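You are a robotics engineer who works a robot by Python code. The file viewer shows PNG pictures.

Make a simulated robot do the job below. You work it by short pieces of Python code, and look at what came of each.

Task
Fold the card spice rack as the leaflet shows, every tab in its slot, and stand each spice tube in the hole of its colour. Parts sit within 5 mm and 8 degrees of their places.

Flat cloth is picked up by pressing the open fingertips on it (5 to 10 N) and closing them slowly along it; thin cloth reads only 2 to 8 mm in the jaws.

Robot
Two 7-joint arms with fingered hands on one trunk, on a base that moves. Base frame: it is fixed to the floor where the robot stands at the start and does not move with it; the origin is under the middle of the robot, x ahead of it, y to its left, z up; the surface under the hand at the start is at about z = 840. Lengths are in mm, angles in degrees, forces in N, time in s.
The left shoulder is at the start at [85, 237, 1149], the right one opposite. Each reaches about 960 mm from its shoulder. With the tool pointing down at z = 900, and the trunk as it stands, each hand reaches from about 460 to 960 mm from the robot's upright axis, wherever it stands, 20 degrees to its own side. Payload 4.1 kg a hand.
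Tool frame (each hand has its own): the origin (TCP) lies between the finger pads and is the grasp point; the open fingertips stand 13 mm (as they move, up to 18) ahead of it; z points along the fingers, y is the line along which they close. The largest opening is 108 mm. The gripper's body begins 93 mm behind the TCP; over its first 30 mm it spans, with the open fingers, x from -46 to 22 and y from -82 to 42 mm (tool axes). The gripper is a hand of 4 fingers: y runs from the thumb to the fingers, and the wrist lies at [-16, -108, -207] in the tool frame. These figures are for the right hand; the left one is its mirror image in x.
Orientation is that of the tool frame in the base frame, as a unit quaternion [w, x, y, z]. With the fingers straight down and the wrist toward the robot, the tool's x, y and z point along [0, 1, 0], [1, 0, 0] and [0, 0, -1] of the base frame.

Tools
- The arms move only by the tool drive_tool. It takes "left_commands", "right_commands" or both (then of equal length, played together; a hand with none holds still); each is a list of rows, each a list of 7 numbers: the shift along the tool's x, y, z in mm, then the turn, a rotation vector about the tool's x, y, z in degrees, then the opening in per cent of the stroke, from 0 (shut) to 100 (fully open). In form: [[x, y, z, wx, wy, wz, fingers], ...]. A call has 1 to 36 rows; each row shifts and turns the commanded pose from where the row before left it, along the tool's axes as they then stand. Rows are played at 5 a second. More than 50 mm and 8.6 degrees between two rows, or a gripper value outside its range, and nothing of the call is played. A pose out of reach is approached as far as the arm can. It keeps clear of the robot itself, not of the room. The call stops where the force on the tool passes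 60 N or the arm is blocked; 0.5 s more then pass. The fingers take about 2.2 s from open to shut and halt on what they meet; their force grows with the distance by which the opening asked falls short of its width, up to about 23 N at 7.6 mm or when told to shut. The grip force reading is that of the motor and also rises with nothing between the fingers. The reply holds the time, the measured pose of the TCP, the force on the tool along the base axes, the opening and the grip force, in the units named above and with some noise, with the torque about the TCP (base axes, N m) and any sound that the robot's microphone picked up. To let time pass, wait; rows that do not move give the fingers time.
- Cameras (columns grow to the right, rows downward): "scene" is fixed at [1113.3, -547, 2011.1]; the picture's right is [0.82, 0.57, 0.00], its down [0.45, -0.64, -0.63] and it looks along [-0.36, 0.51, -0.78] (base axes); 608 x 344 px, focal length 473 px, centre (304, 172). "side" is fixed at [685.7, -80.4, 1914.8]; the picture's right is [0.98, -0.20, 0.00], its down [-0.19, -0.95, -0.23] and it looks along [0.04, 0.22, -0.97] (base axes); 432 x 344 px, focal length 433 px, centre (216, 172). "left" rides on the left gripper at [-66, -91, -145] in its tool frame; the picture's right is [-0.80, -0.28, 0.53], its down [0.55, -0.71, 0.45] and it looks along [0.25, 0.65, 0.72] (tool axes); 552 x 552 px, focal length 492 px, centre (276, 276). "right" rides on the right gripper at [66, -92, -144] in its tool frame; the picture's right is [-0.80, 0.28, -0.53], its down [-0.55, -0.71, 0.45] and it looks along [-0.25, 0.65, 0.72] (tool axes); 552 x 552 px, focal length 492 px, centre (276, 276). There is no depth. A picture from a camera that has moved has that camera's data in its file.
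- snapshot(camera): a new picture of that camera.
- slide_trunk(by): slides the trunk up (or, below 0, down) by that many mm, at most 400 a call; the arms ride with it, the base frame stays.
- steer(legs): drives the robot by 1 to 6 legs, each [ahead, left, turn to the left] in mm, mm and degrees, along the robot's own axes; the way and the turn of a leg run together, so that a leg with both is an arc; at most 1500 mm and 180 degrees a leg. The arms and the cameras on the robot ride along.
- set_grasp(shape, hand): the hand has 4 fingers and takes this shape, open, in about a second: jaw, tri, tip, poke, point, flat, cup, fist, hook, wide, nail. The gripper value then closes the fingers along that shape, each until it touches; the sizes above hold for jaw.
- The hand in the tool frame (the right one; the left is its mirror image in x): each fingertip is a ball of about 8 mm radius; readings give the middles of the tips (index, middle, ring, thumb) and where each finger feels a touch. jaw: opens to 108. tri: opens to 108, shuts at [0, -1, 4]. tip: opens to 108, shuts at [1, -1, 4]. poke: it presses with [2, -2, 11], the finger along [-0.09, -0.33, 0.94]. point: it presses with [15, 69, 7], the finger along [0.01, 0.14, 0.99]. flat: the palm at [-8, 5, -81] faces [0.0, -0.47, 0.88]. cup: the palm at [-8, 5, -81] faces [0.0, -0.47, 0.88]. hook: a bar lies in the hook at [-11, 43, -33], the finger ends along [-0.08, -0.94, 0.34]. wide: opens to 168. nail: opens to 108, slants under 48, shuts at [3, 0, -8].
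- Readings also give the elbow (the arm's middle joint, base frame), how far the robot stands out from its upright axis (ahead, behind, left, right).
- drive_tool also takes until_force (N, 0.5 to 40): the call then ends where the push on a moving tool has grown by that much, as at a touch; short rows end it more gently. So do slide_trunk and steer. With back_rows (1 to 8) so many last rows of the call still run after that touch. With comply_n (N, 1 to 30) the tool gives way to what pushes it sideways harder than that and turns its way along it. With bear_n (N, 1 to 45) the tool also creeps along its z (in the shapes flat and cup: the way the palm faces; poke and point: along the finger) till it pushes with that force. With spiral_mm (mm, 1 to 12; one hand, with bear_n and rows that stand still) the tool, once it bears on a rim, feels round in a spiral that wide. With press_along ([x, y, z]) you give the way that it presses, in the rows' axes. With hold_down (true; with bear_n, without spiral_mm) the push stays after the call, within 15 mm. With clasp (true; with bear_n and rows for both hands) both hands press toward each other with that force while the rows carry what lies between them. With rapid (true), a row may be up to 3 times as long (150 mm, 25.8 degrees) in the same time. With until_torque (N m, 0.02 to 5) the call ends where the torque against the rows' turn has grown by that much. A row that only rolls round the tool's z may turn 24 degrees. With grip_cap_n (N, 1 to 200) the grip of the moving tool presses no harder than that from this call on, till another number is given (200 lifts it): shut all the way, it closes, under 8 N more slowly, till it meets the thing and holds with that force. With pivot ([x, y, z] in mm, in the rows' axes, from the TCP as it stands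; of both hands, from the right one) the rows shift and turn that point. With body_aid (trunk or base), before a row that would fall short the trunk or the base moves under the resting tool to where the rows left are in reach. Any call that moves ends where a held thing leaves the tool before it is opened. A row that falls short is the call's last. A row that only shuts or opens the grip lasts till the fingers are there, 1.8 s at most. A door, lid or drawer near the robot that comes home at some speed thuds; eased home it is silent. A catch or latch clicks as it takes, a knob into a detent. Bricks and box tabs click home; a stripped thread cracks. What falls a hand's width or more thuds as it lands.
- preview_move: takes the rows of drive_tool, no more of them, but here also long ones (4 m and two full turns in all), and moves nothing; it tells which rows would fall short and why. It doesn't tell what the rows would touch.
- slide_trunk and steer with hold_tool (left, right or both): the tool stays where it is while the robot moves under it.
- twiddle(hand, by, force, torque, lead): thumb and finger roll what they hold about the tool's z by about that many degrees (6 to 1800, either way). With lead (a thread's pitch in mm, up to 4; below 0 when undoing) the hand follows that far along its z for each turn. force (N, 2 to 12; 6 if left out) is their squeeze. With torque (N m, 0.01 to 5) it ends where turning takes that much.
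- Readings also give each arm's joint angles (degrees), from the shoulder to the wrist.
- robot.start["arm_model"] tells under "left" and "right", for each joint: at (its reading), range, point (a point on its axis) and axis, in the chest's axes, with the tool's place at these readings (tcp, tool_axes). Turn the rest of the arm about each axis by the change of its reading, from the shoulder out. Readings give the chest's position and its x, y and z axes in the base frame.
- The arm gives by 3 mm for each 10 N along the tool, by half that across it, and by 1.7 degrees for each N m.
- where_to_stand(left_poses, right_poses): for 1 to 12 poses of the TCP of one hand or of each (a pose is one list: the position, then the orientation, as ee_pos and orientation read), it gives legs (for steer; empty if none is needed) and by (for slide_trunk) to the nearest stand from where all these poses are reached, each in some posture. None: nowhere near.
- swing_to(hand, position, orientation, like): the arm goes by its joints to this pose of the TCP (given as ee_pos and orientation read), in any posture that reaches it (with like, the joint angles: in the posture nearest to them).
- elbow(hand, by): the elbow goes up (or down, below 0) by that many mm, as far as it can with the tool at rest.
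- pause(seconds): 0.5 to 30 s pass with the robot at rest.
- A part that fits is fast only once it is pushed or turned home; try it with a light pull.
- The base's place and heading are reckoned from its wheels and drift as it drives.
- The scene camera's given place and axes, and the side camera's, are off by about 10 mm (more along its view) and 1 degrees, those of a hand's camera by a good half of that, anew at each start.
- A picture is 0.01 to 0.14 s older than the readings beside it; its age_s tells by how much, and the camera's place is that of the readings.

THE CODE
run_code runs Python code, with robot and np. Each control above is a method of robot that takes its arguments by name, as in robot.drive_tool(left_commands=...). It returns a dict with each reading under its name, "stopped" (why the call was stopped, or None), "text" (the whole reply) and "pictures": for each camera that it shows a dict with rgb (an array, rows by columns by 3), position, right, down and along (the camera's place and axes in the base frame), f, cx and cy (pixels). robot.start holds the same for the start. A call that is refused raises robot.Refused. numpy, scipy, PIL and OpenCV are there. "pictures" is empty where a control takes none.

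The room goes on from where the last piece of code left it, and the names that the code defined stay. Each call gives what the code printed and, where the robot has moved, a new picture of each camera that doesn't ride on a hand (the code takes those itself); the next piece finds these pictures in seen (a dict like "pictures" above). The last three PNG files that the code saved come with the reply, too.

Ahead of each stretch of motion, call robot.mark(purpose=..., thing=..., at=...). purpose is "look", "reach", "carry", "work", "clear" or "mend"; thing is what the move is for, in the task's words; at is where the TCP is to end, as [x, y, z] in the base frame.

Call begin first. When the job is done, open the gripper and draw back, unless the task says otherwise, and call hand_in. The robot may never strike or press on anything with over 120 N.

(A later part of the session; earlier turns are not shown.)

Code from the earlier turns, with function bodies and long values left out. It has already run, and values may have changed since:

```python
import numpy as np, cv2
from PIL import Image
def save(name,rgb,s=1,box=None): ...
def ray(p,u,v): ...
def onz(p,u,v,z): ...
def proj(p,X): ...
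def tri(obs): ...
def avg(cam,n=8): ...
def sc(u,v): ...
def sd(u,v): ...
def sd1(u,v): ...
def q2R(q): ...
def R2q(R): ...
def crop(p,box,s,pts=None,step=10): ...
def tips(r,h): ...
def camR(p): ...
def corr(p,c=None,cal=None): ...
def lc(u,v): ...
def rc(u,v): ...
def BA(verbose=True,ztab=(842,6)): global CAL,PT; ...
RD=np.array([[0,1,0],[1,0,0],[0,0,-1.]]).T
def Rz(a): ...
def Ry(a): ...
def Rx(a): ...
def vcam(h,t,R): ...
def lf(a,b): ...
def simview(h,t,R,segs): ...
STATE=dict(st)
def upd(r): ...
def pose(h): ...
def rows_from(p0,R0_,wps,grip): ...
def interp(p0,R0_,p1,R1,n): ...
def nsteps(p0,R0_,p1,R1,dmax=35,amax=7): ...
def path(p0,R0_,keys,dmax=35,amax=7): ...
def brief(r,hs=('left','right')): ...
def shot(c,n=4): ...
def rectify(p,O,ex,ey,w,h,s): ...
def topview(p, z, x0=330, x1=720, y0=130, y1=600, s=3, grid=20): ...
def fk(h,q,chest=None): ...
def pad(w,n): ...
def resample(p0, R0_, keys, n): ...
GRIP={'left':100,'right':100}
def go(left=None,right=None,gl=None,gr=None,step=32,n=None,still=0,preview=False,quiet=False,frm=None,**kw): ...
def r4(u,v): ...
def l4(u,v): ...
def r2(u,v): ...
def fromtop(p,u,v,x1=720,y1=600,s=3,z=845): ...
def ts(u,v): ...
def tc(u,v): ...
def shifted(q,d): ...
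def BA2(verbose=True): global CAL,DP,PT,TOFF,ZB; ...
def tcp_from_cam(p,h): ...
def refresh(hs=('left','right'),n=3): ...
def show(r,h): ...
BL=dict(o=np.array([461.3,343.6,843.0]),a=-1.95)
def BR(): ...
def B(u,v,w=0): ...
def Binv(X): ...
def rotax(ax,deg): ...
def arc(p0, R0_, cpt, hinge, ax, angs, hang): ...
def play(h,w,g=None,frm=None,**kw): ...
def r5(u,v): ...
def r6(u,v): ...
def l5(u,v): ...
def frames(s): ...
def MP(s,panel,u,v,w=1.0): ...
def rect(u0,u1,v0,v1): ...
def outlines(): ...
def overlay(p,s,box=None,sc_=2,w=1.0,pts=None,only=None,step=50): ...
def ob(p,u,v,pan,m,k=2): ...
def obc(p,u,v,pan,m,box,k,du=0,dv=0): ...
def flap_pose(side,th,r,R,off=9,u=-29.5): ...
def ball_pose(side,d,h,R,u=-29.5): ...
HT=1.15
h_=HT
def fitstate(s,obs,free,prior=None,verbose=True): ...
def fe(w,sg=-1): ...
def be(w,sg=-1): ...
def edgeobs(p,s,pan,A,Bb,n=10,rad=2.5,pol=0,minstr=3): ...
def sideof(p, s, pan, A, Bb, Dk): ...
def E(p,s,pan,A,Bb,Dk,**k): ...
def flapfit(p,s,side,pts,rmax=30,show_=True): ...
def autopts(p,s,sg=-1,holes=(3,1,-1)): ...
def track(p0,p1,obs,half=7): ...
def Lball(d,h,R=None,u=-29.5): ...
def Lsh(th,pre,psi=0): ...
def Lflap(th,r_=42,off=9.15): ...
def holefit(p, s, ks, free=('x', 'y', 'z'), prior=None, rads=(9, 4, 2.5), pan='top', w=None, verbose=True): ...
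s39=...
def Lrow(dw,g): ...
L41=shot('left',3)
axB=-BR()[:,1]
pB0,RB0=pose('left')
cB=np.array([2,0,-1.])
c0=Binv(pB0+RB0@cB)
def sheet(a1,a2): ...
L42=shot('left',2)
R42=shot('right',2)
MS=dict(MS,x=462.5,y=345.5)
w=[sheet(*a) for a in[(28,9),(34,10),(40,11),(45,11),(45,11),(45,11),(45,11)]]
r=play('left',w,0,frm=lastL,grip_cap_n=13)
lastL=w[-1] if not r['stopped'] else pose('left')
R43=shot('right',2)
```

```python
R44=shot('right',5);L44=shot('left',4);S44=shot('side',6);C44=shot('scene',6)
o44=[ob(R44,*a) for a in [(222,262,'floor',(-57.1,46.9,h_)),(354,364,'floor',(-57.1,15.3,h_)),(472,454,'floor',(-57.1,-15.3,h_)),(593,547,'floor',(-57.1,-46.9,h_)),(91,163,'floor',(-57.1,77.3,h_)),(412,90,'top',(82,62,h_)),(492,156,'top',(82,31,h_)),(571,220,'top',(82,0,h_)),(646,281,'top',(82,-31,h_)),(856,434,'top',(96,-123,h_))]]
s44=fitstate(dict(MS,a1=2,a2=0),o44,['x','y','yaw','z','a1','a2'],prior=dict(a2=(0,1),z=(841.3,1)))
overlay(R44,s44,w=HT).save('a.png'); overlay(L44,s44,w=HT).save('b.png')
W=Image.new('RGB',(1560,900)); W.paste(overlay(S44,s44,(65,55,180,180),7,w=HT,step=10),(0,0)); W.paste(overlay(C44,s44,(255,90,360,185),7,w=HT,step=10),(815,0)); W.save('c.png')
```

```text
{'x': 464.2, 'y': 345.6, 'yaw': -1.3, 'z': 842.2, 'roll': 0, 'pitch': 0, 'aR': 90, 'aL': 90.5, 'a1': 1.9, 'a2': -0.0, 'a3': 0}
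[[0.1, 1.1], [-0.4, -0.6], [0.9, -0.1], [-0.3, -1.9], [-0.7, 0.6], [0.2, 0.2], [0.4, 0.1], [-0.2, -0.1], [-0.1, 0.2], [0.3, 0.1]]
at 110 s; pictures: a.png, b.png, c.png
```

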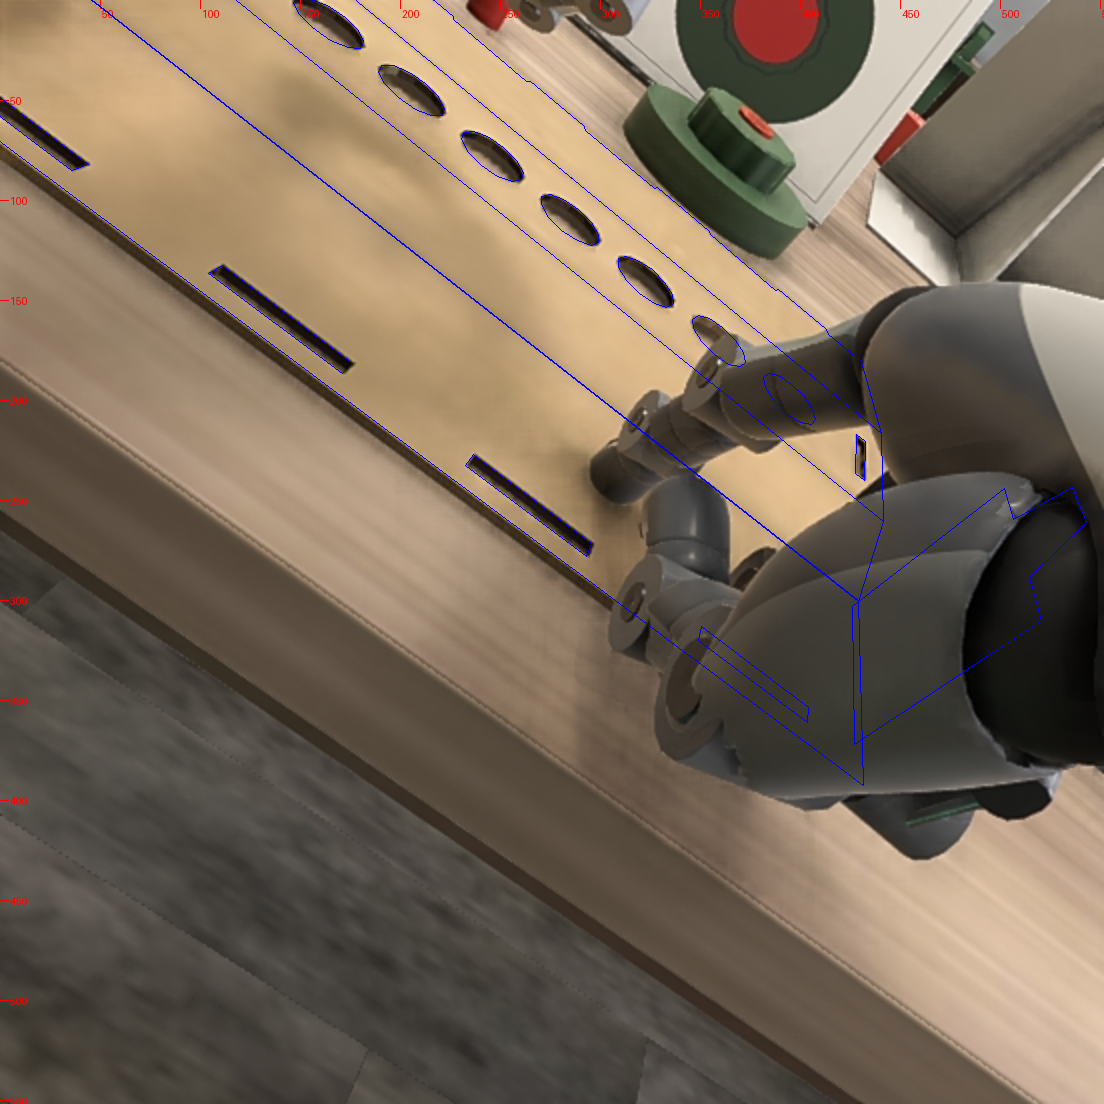

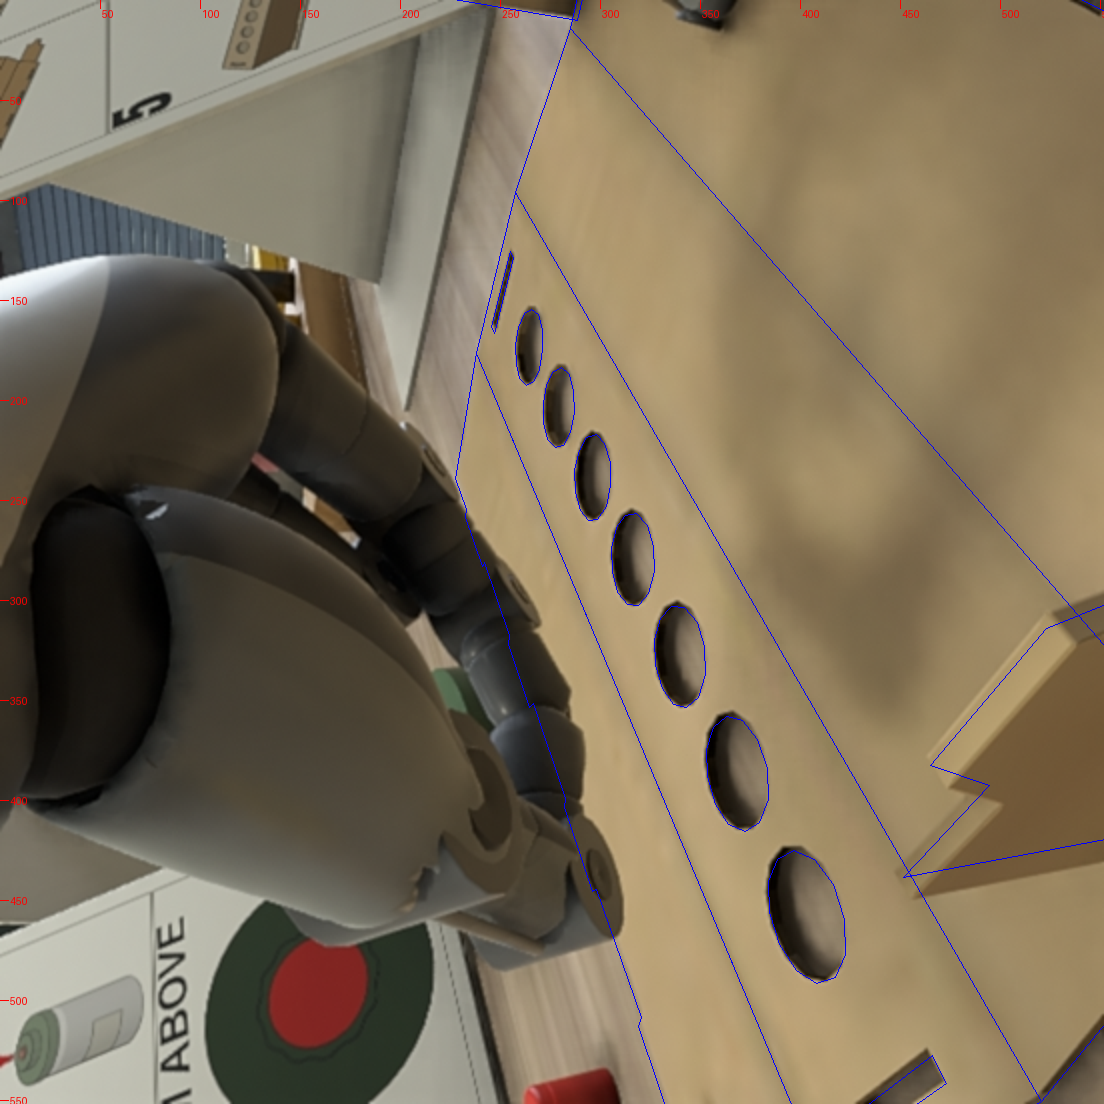

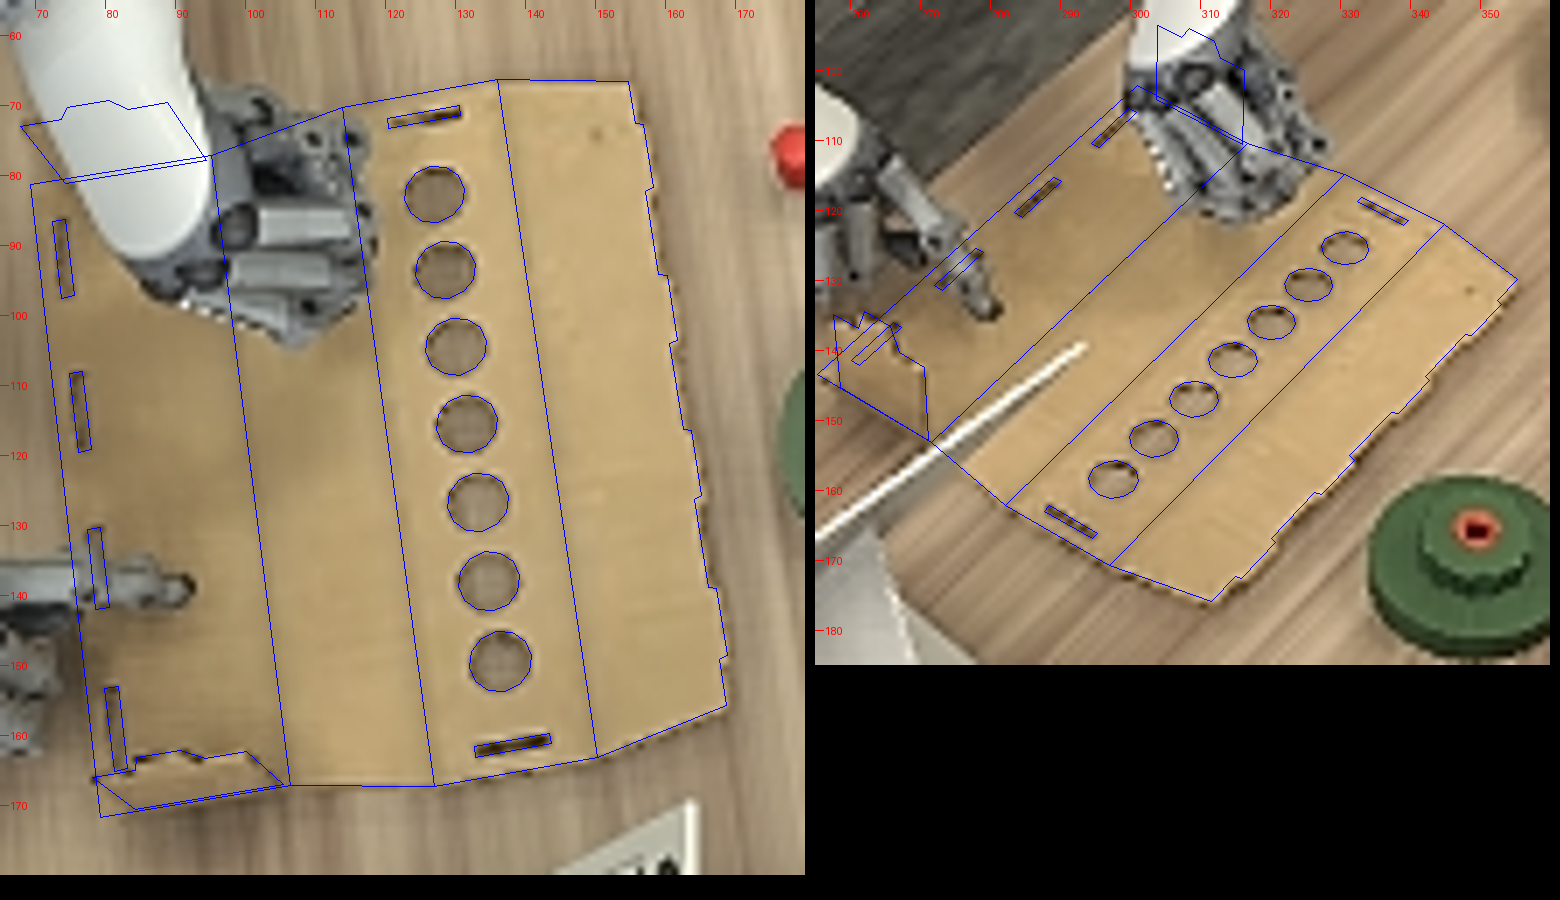

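```python
BL['o']=np.array([464.0,345.5,841.1]); BL['a']=-1.35; axB=-BR()[:,1]
RQ=Rz(BL['a']-90)@RD
robot.mark(purpose='mend',thing='back wall of the card spice rack',at=B(176,62,14).round().tolist())
r=upd(robot.set_grasp(shape='tip',hand='left'))
refresh(['left'])
kL=[(B(130,62,58),rotax(axB,18)@RQ),(B(172,62,42),RQ),(B(176,62,18),RQ)]
r=go(left=kL,gl=0,step=20,still=2,grip_cap_n=6); lastL=kL[-1]; show(r,'left'); show(r,'right')
L45=shot('left',4); overlay(L45,s44,w=HT,pts=tips(r,'left')[[0,3]]).save('a.png')
```

```text
t 114.1 stopped None
  left [636.9, 403.5, 883.3] [0.0, 1.0, -0.014, 0.021] F [0.1, -1.0, 0.1] w 21.6 g 0.0 elb [305.2, 557.2, 1116.5]
  err left [-4.5  0.2 24.2] [-0.  -2.4 -0.3] tips [-0.7, 16.4, 4.7] [1.1, -22.5, 2.9] j [81.6, 15.8, -41.8, 26.4, 92.6, -80.8, -72.4]
left stopped None {'ee_pos': [636.9, 403.5, 883.3], 'orientation': [0.0, 1.0, -0.014, 0.021], 'ft_force': [0.1, -1.0, 0.1], 'wrist_torque': [0.02, 0.01, -0.02], 'width': 21.6, 'grip_force': 0.0, 'fingertips': [[-0.7, 16.4, 4.7], [9.5, -3.8, -51.6], [26.6, -6.5, -60.6], [1.1, -22.5, 2.9]]}
  !! left hand out of reach, approached as far as the arm can: row 11 (row 11: the arm is stretched; short by 8.0 mm and 2.0 degrees)
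right stopped None {'ee_pos': [362.9, 282.1, 833.6], 'orientation': [0.068, 0.678, 0.727, 0.083], 'ft_force': [-0.6, 0.6, 15.4], 'still pressing with': 16, 'wrist_torque': [0.29, -1.02, 0.03], 'width': 103.8, 'grip_force': 0.1, 'fingertips': [[15.4, 68.8, -0.1], [-11.6, -7.4, -60.9], [-27.0, -11.0, -68.3], [10.7, 33.8, -28.8]], 'touch': [[14.8, 67.1, 3.6], None, None, None]}
  !! left hand out of reach, approached as far as the arm can: row 11 (row 11: the arm is stretched; short by 8.0 mm and 2.0 degrees)
at 115 s; pictures: scene, side, a.png
```

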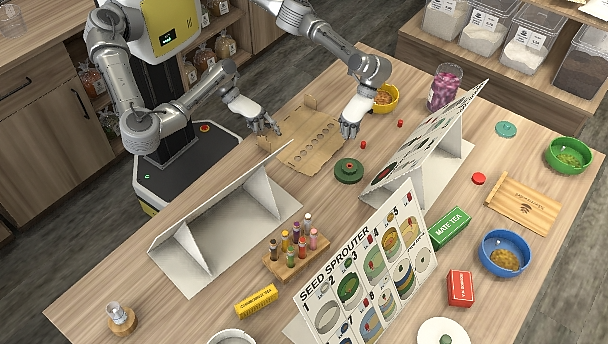

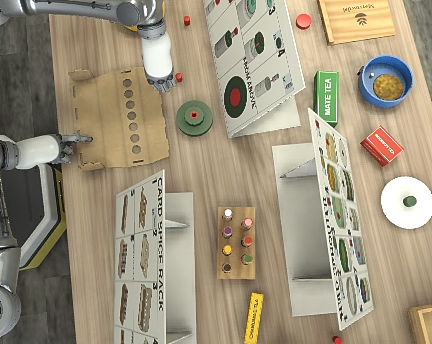

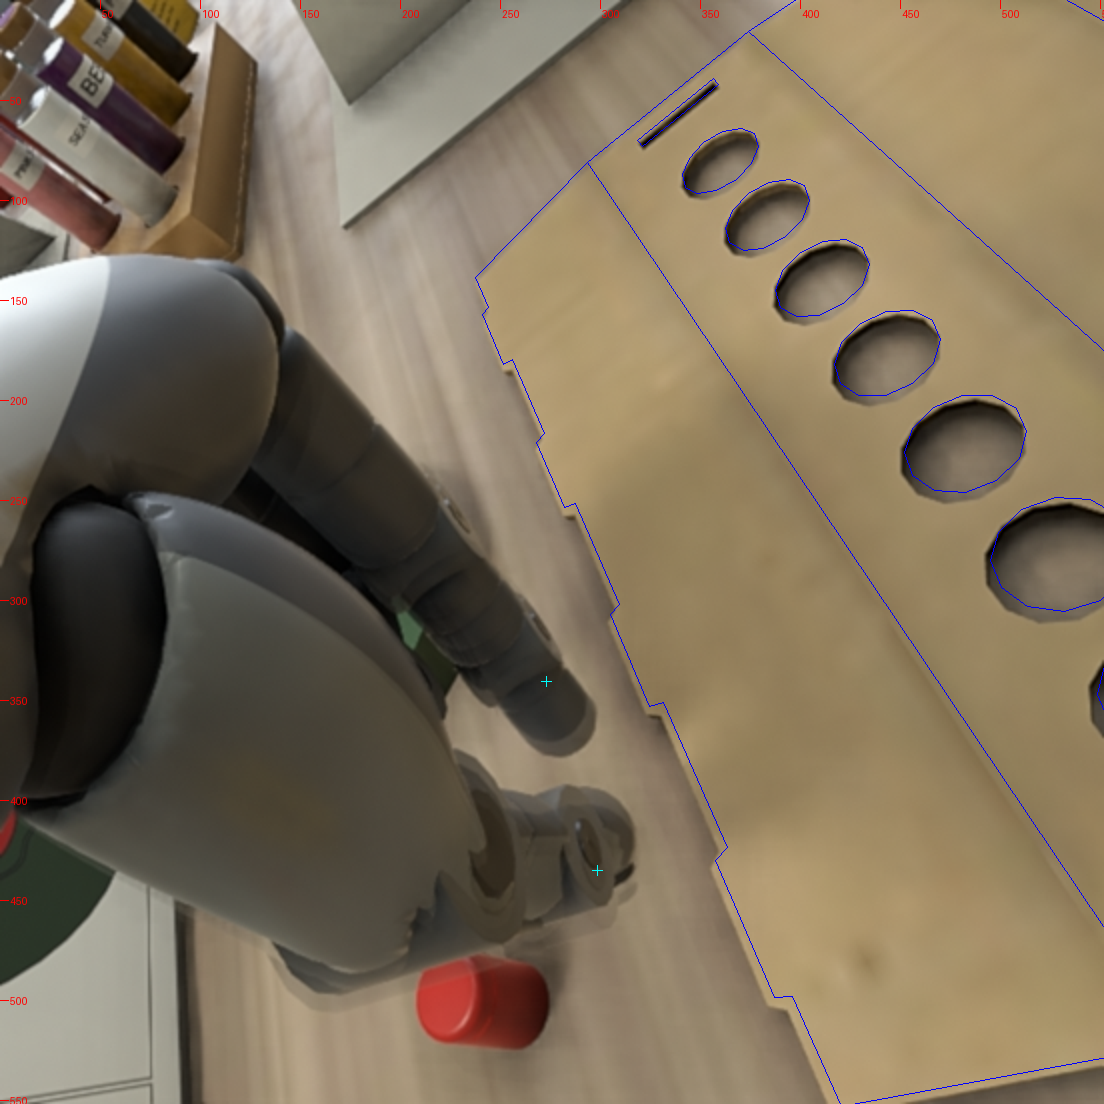

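```python
refresh(['left']); print(pose('left')[0])
RQ9=rotax(axB,9)@RQ
kL=[(B(176,62,30),RQ9),(B(175,62,15),RQ9)]
go(left=kL+[(B(174,62,8),RQ9)],gl=0,step=15,preview=True)
robot.mark(purpose='reach',thing='back wall of the card spice rack',at=B(175,62,10).round().tolist())
r=go(left=kL,gl=0,step=15,still=2); lastL=kL[-1]; show(r,'left')
L45=shot('left',4); overlay(L45,s44,w=HT,pts=tips(r,'left')[[0,3]]).save('a.png'); print(Binv(tips(r,'left')[0]),Binv(tips(r,'left')[3]))
```

```text
[637.02 404.   883.21]
every row is in reach
left fingertips at the last pose, as now bent (base frame): [[634.0, 395.0, 844.0], [636.0, 408.0, 901.0], [653.0, 410.0, 913.0], [636.0, 417.0, 847.0]]
t 116.3 stopped None
  left [637.7, 404.2, 858.3] [0.002, 0.997, -0.01, 0.08] F [0.3, -0.2, -0.1] w 0.1 g 6.1 elb [288.2, 617.4, 1064.8]
  err left [-2.7  0.8  2.2] [-0.1 -0.2  0.2] tips [-1.8, 3.9, 4.1] [-1.0, -8.1, 2.9] j [72.0, 22.1, -43.1, 48.4, 88.2, -73.1, -64.7]
left stopped None {'ee_pos': [637.7, 404.2, 858.3], 'orientation': [0.002, 0.997, -0.01, 0.08], 'ft_force': [0.3, -0.2, -0.1], 'mean force': [0.12, 0.02, -0.27], 'wrist_torque': [0.0, -0.01, -0.04], 'width': 0.1, 'grip_force': 6.1, 'fingertips': [[-1.8, 3.9, 4.1], [8.8, -2.9, -62.1], [26.9, -6.0, -69.9], [-1.0, -8.1, 2.9]]}
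[171.15868071  58.8620062   12.87473356] [171.71732328  70.86701941  14.15831309]
at 116 s; pictures: scene, side, a.png
```

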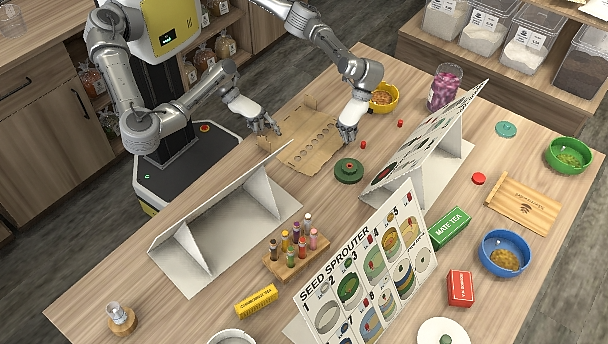

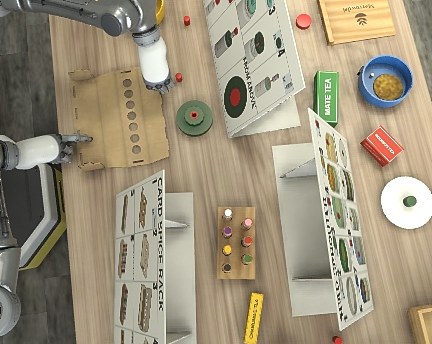

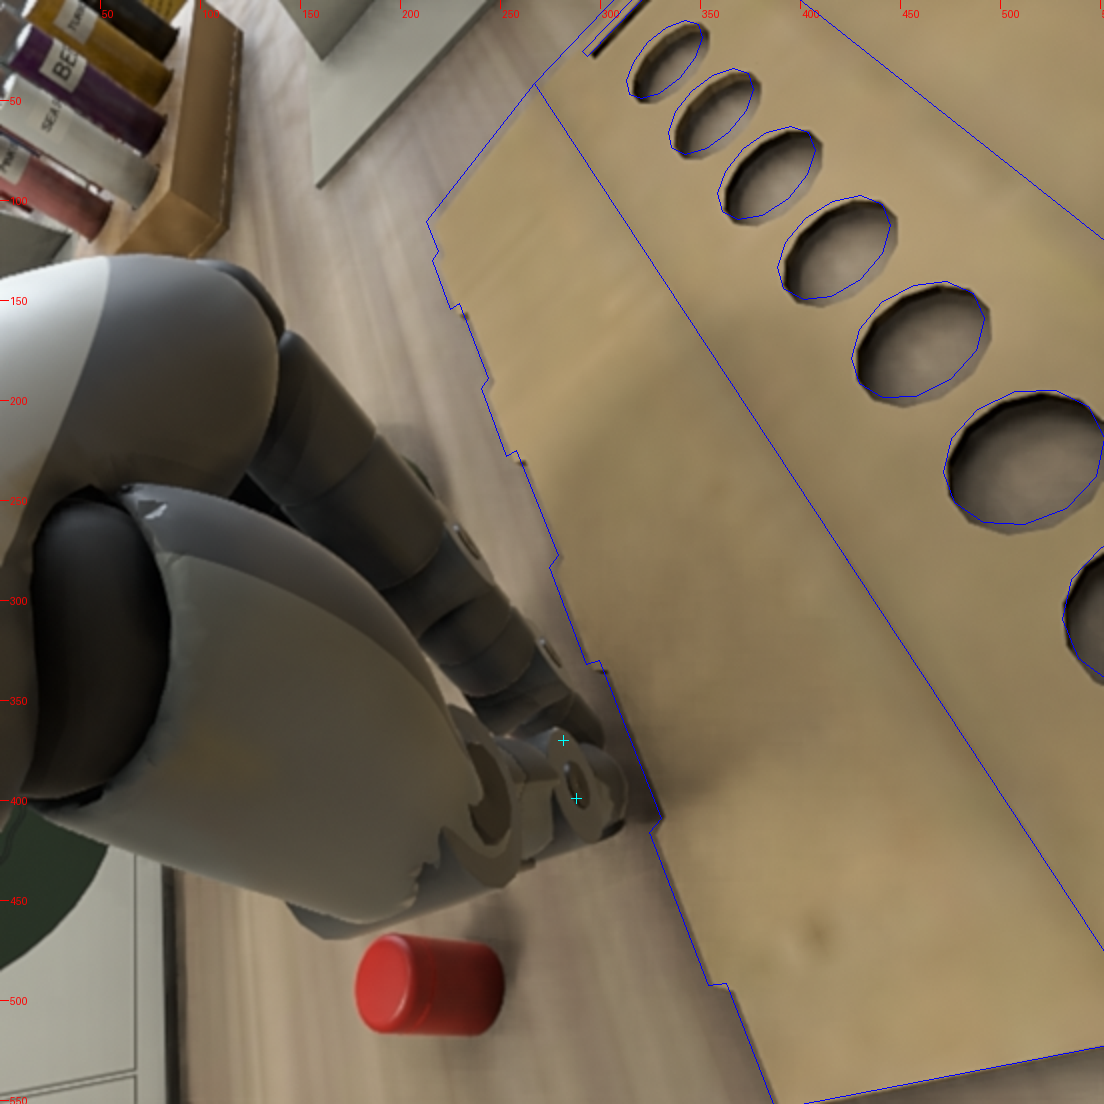

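```python
def rowW(h,dw,g=None,R=None):
    R=pose(h)[1] if R is None else R
    return [*map(float,R.T@(BR()@np.array(dw,float))),0,0,0,GRIP[h] if g is None else g]
robot.mark(purpose='reach',thing='back wall of the card spice rack',at=B(170,61,8).round().tolist())
r=upd(robot.drive_tool(left_commands=[rowW('left',[0,-1,-3])]+[rowW('left',[0,0,-1.0])]*9,until_force=1.5)); show(r,'left'); print(Binv(tips(r,'left')[0]),Binv(tips(r,'left')[3]))
r=upd(robot.drive_tool(left_commands=[rowW('left',[-0.5,0,0.9])]+[rowW('left',[-0.8,0,0])]*9,until_force=1.8)); show(r,'left'); print(Binv(tips(r,'left')[0]),Binv(tips(r,'left')[3]))
L46=shot('left',3); overlay(L46,s44,w=HT,pts=tips(r,'left')[[0,3]]).save('a.png')
```

```text
left stopped stopped in row 4 (left hand): the force on the tool changed by as much as was asked; the commanded pose now lies on the row's line, as far along as the tool got {'ee_pos': [637.1, 402.1, 854.9], 'orientation': [0.002, 0.997, -0.01, 0.08], 'ft_force': [0.0, -0.4, 0.4], 'wrist_torque': [0.01, 0.03, 0.01], 'width': 0.1, 'grip_force': 5.6, 'fingertips': [[-1.8, 3.9, 4.1], [8.3, -3.0, -62.7], [26.9, -4.8, -70.6], [-0.8, -6.6, 2.9]]}
[170.60832275  56.74845324   9.47473356] [171.36937059  67.25420877  10.79378889]
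left stopped stopped in row 10 (left hand): the force on the tool changed by as much as was asked; the commanded pose now lies on the row's line, as far along as the tool got {'ee_pos': [629.3, 402.7, 855.0], 'orientation': [0.002, 0.997, -0.01, 0.08], 'ft_force': [1.0, 0.6, 0.2], 'wrist_torque': [-0.01, -0.05, -0.02], 'width': 0.1, 'grip_force': 3.6, 'fingertips': [[-1.9, 3.5, 4.6], [9.3, -3.9, -57.9], [26.7, -6.7, -65.9], [-0.8, -8.4, 3.2]]}
[162.7760509   57.56323819   9.06423175] [163.59928587  69.46971261  10.59333312]
at 120 s; pictures: scene, side, a.png
```

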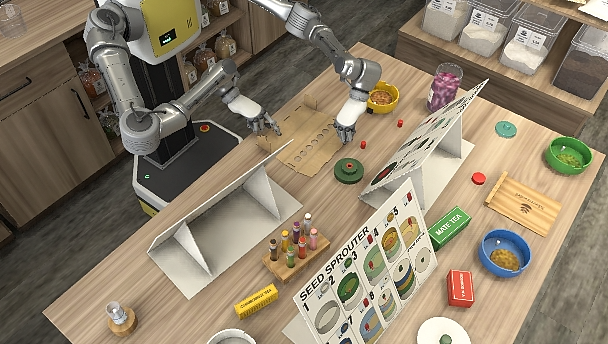

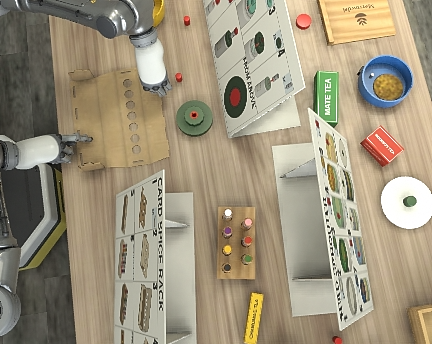

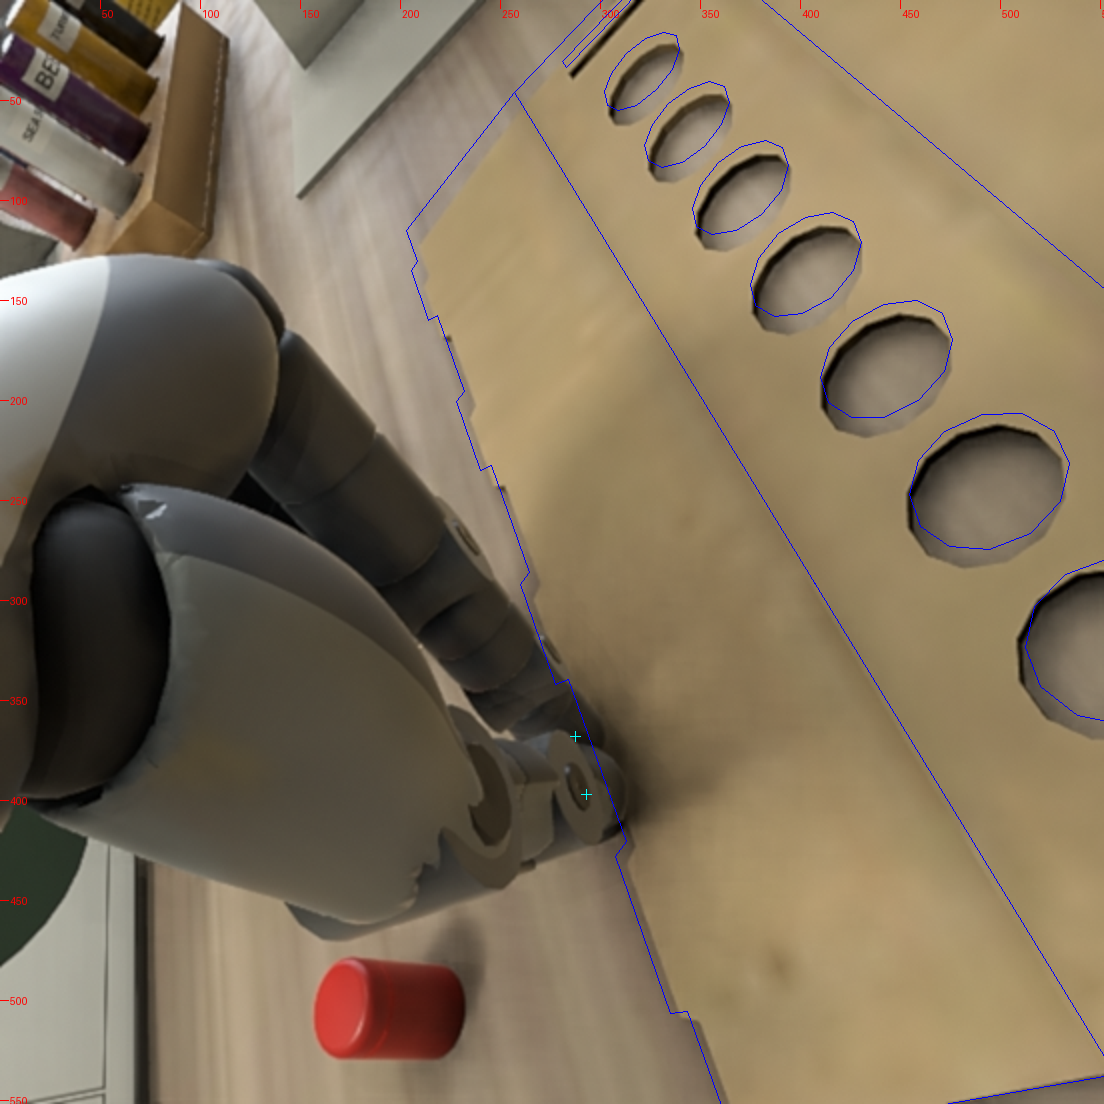

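```python
R46=shot('right',5)
o46=track(R44,R46,o44); s46=fitstate(s44,o46,['x','y','yaw','z','a1','a2'],prior=dict(a2=(0,1),z=(841.3,1)))
W=Image.new('RGB',(1600,800)); W.paste(crop(corr(R44),(150,0,350,200),4,None,20),(0,0)); W.paste(crop(corr(R46),(150,0,350,200),4,tips(STATE,'left')[[0,3]],20),(800,0)); W.save('a.png')
crop(corr(L46),(230,300,370,460),8,None,20).save('b.png')
```

```text
{'x': 464.0, 'y': 344.5, 'yaw': -2.3, 'z': 842.0, 'roll': 0, 'pitch': 0, 'aR': 90, 'aL': 90.5, 'a1': 0.5, 'a2': -0.0, 'a3': 0}
[[0.6, 0.6], [-0.4, -0.5], [0.2, 0.3], [-1.0, -0.7], [0.8, 0.2], [-1.4, -0.7], [-0.8, -0.2], [-81.0, -75.8], [1.4, 2.8], [3.3, 4.8]]
at 120 s; pictures: a.png, b.png
```

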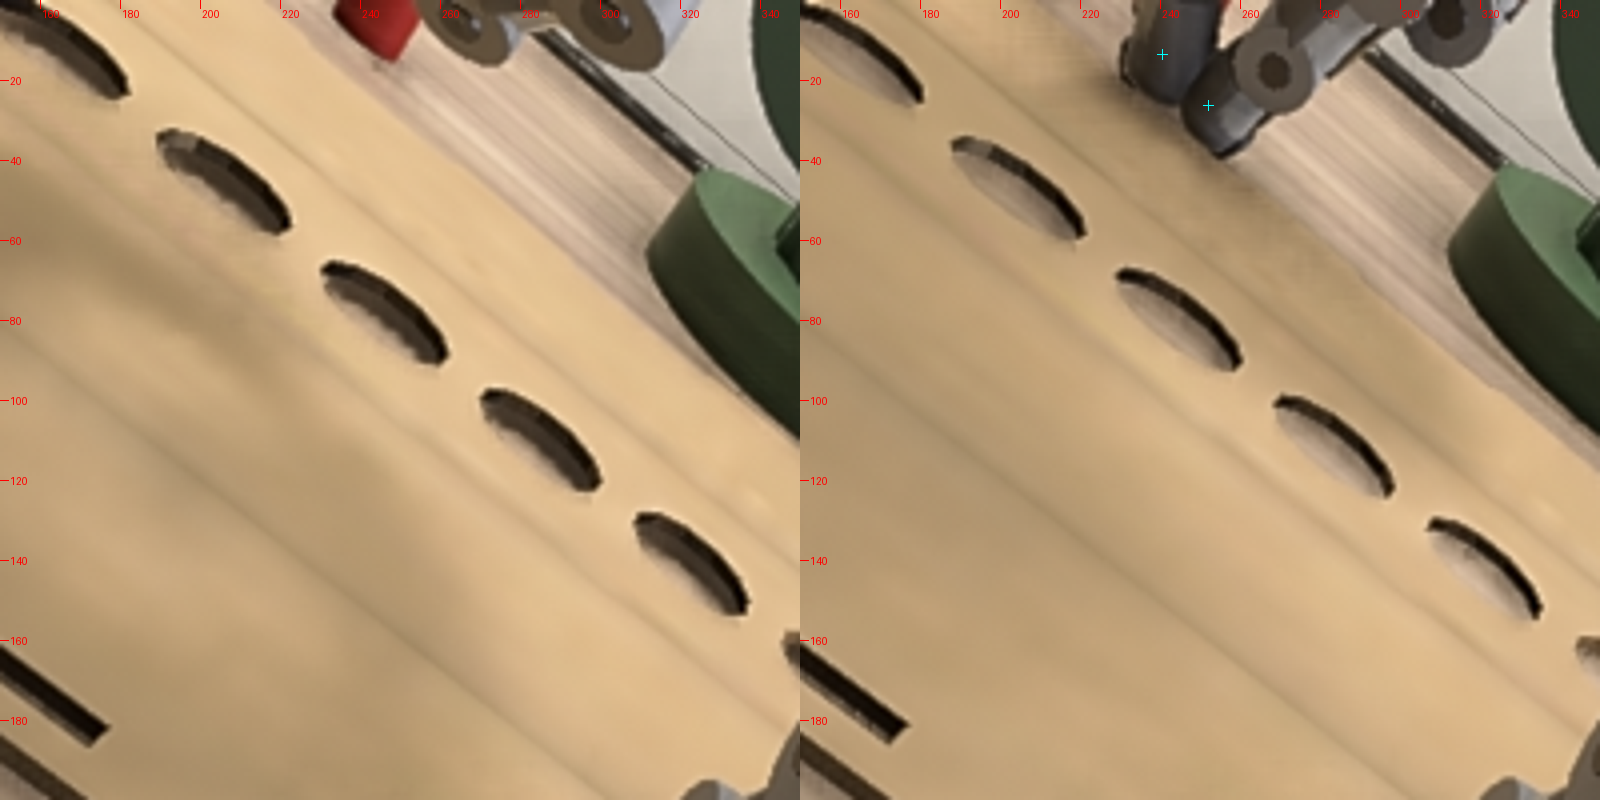

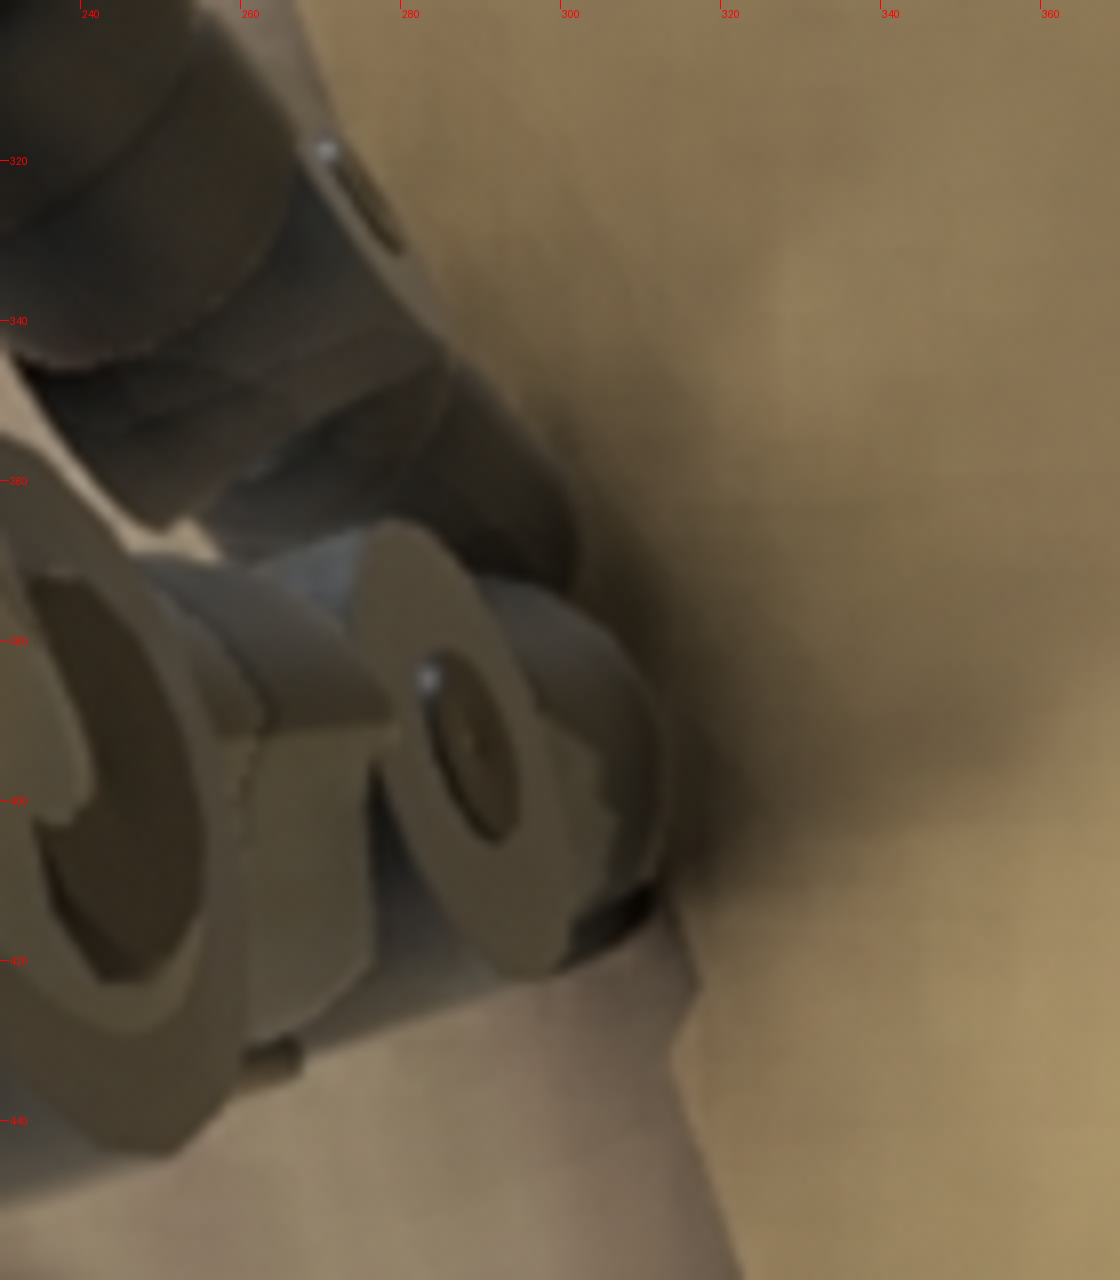

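```python
robot.mark(purpose='mend',thing='back wall of the card spice rack',at=B(168,62,32).round().tolist())
r=upd(robot.drive_tool(left_commands=[rowW('left',[2,0,7]),rowW('left',[1,0,10]),rowW('left',[0,0,0])])); show(r,'left'); show(r,'right')
R47=shot('right',5)
oo=[o for i,o in enumerate(track(R44,R47,o44)) if i not in(7,)]
s47=fitstate(s44,oo,['x','y','yaw','z','a1','a2'],prior=dict(a2=(0,1),z=(841.3,1)))
W=Image.new('RGB',(1600,800)); W.paste(crop(corr(R44),(150,0,350,200),4,None,20),(0,0)); W.paste(crop(corr(R47),(150,0,350,200),4,tips(STATE,'left')[[0,3]],20),(800,0)); W.save('a.png')
```

```text
left stopped None {'ee_pos': [632.4, 404.7, 872.9], 'orientation': [0.002, 0.997, -0.01, 0.079], 'ft_force': [-0.4, 0.3, -0.1], 'wrist_torque': [0.02, -0.01, 0.01], 'width': 0.1, 'grip_force': 5.9, 'fingertips': [[-2.3, 4.8, 5.1], [8.9, -3.2, -63.5], [27.4, -4.6, -70.1], [-0.8, -8.4, 3.2]]}
right stopped None {'ee_pos': [363.7, 281.5, 832.9], 'orientation': [0.068, 0.678, 0.727, 0.084], 'ft_force': [-0.2, 1.1, 16.1], 'still pressing with': 16, 'wrist_torque': [0.31, -1.09, 0.02], 'width': 103.4, 'grip_force': 0.2, 'fingertips': [[15.4, 68.8, -0.1], [-11.6, -7.4, -60.9], [-27.0, -11.0, -68.3], [10.7, 33.8, -28.8]], 'touch': [[15.0, 66.9, 3.9], None, None, None]}
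{'x': 464.3, 'y': 344.9, 'yaw': -2.0, 'z': 841.9, 'roll': 0, 'pitch': 0, 'aR': 90, 'aL': 90.5, 'a1': 0.6, 'a2': -0.0, 'a3': 0}
[[0.5, 0.8], [-0.3, -0.5], [0.4, 0.1], [-0.9, -1.3], [0.5, 0.6], [-2.7, -1.4], [-1.8, -0.8], [0.5, 1.9], [2.1, 3.3]]
at 122 s; pictures: scene, side, a.png
```

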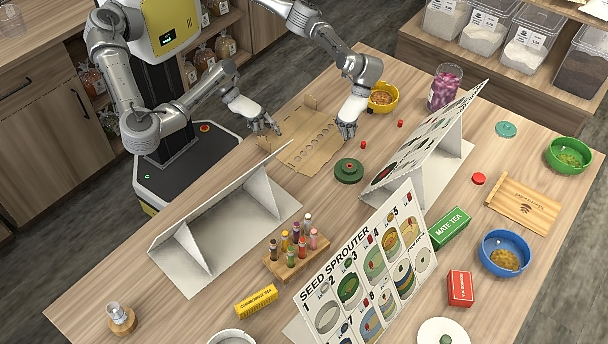

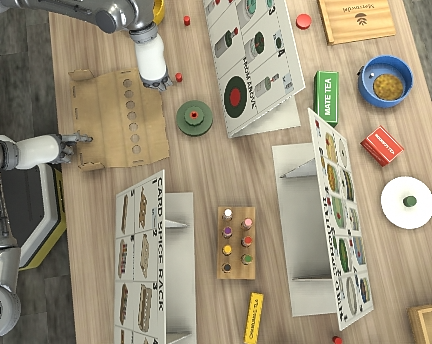

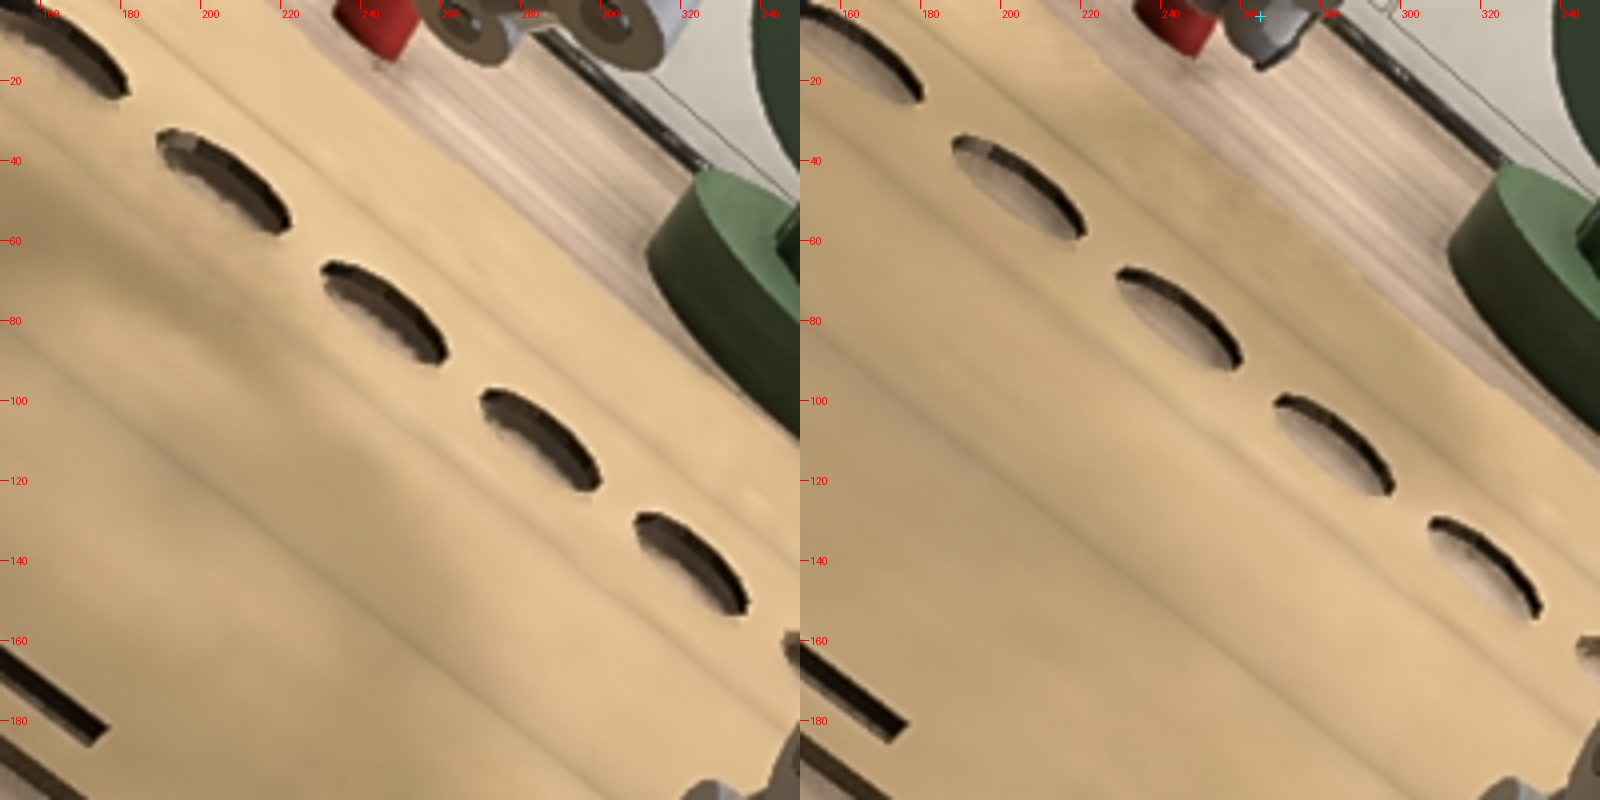

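```python
BL['o']=np.array([463.5,345.5,841.1]); BL['a']=-1.6; axB=-BR()[:,1]
RQ=Rz(BL['a']-90)@RD
r=upd(robot.set_grasp(shape='nail',hand='left'))
refresh(['left'])
kL=[(B(110,62,27),RQ),(B(83,62,16),RQ),(B(82.5,62,7),RQ)]
robot.mark(purpose='mend',thing='back wall of the card spice rack',at=B(82.5,62,0).round().tolist())
r=go(left=kL,gl=44,step=18,still=2); lastL=kL[-1]
L48=shot('left',4)
def fit_holes_L(p,s,rads=(9,5,2.5)):
    for rad in rads:
        o=[]
        for k,angs in [(3,range(60,210,30)),(2,range(30,210,30)),(1,range(120,210,30)),(0,range(120,210,30)),(-1,range(90,210,30)),(-2,range(60,210,30)),(-3,range(60,210,30))]:
            for a in angs:
                A=np.array((82+11.5*np.cos(np.radians(a)),31*k+11.5*np.sin(np.radians(a)),HT));Bb=np.array((82+11.5*np.cos(np.radians(a+30)),31*k+11.5*np.sin(np.radians(a+30)),HT))
                o+=E(p,s,'top',A*.75+Bb*.25,A*.25+Bb*.75,(82,31*k,HT),n=2,rad=rad,minstr=1.5)
        s=fitstate(s,o,['x','y','z','yaw'],prior=dict(z=(842,1),yaw=(-1.7,0.5)),verbose=False)
    print(len(o),{k:round(s[k],1) for k in('x','y','z','yaw')}); return s
s48=fit_holes_L(L48,dict(s47,a1=0,a2=0,x=463.5,y=345.5,yaw=-1.7))
tL,RLc=tcp_from_cam(L48,'left'); F=frames(s48)['floor']; rel=F[0].T@(tL-F[1]); print('TCP in blank frame',rel)
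overlay(L48,s48,w=HT,pts=tips(r,'left')[[0,3]]).save('a.png')
```

```text
t 124.5 stopped None
  left [545.3, 404.8, 848.2] [0.001, 1.0, -0.014, 0.001] F [-0.1, 0.0, 0.0] w 48.0 g 0.1 elb [263.3, 680.8, 1017.7]
  err left [-2.4 -0.4  0.1] [-0.1 -0.1 -0. ] tips [0.4, 31.2, -7.6] [2.0, -32.5, -8.8] j [62.4, 29.4, -42.4, 73.6, 88.5, -78.5, -47.0]
56 {'x': 464.3, 'y': 346.6, 'z': 841.5, 'yaw': -1.5}
TCP in blank frame [80.65529064 59.6510271   5.71294238]
at 124 s; pictures: scene, side, a.png
```

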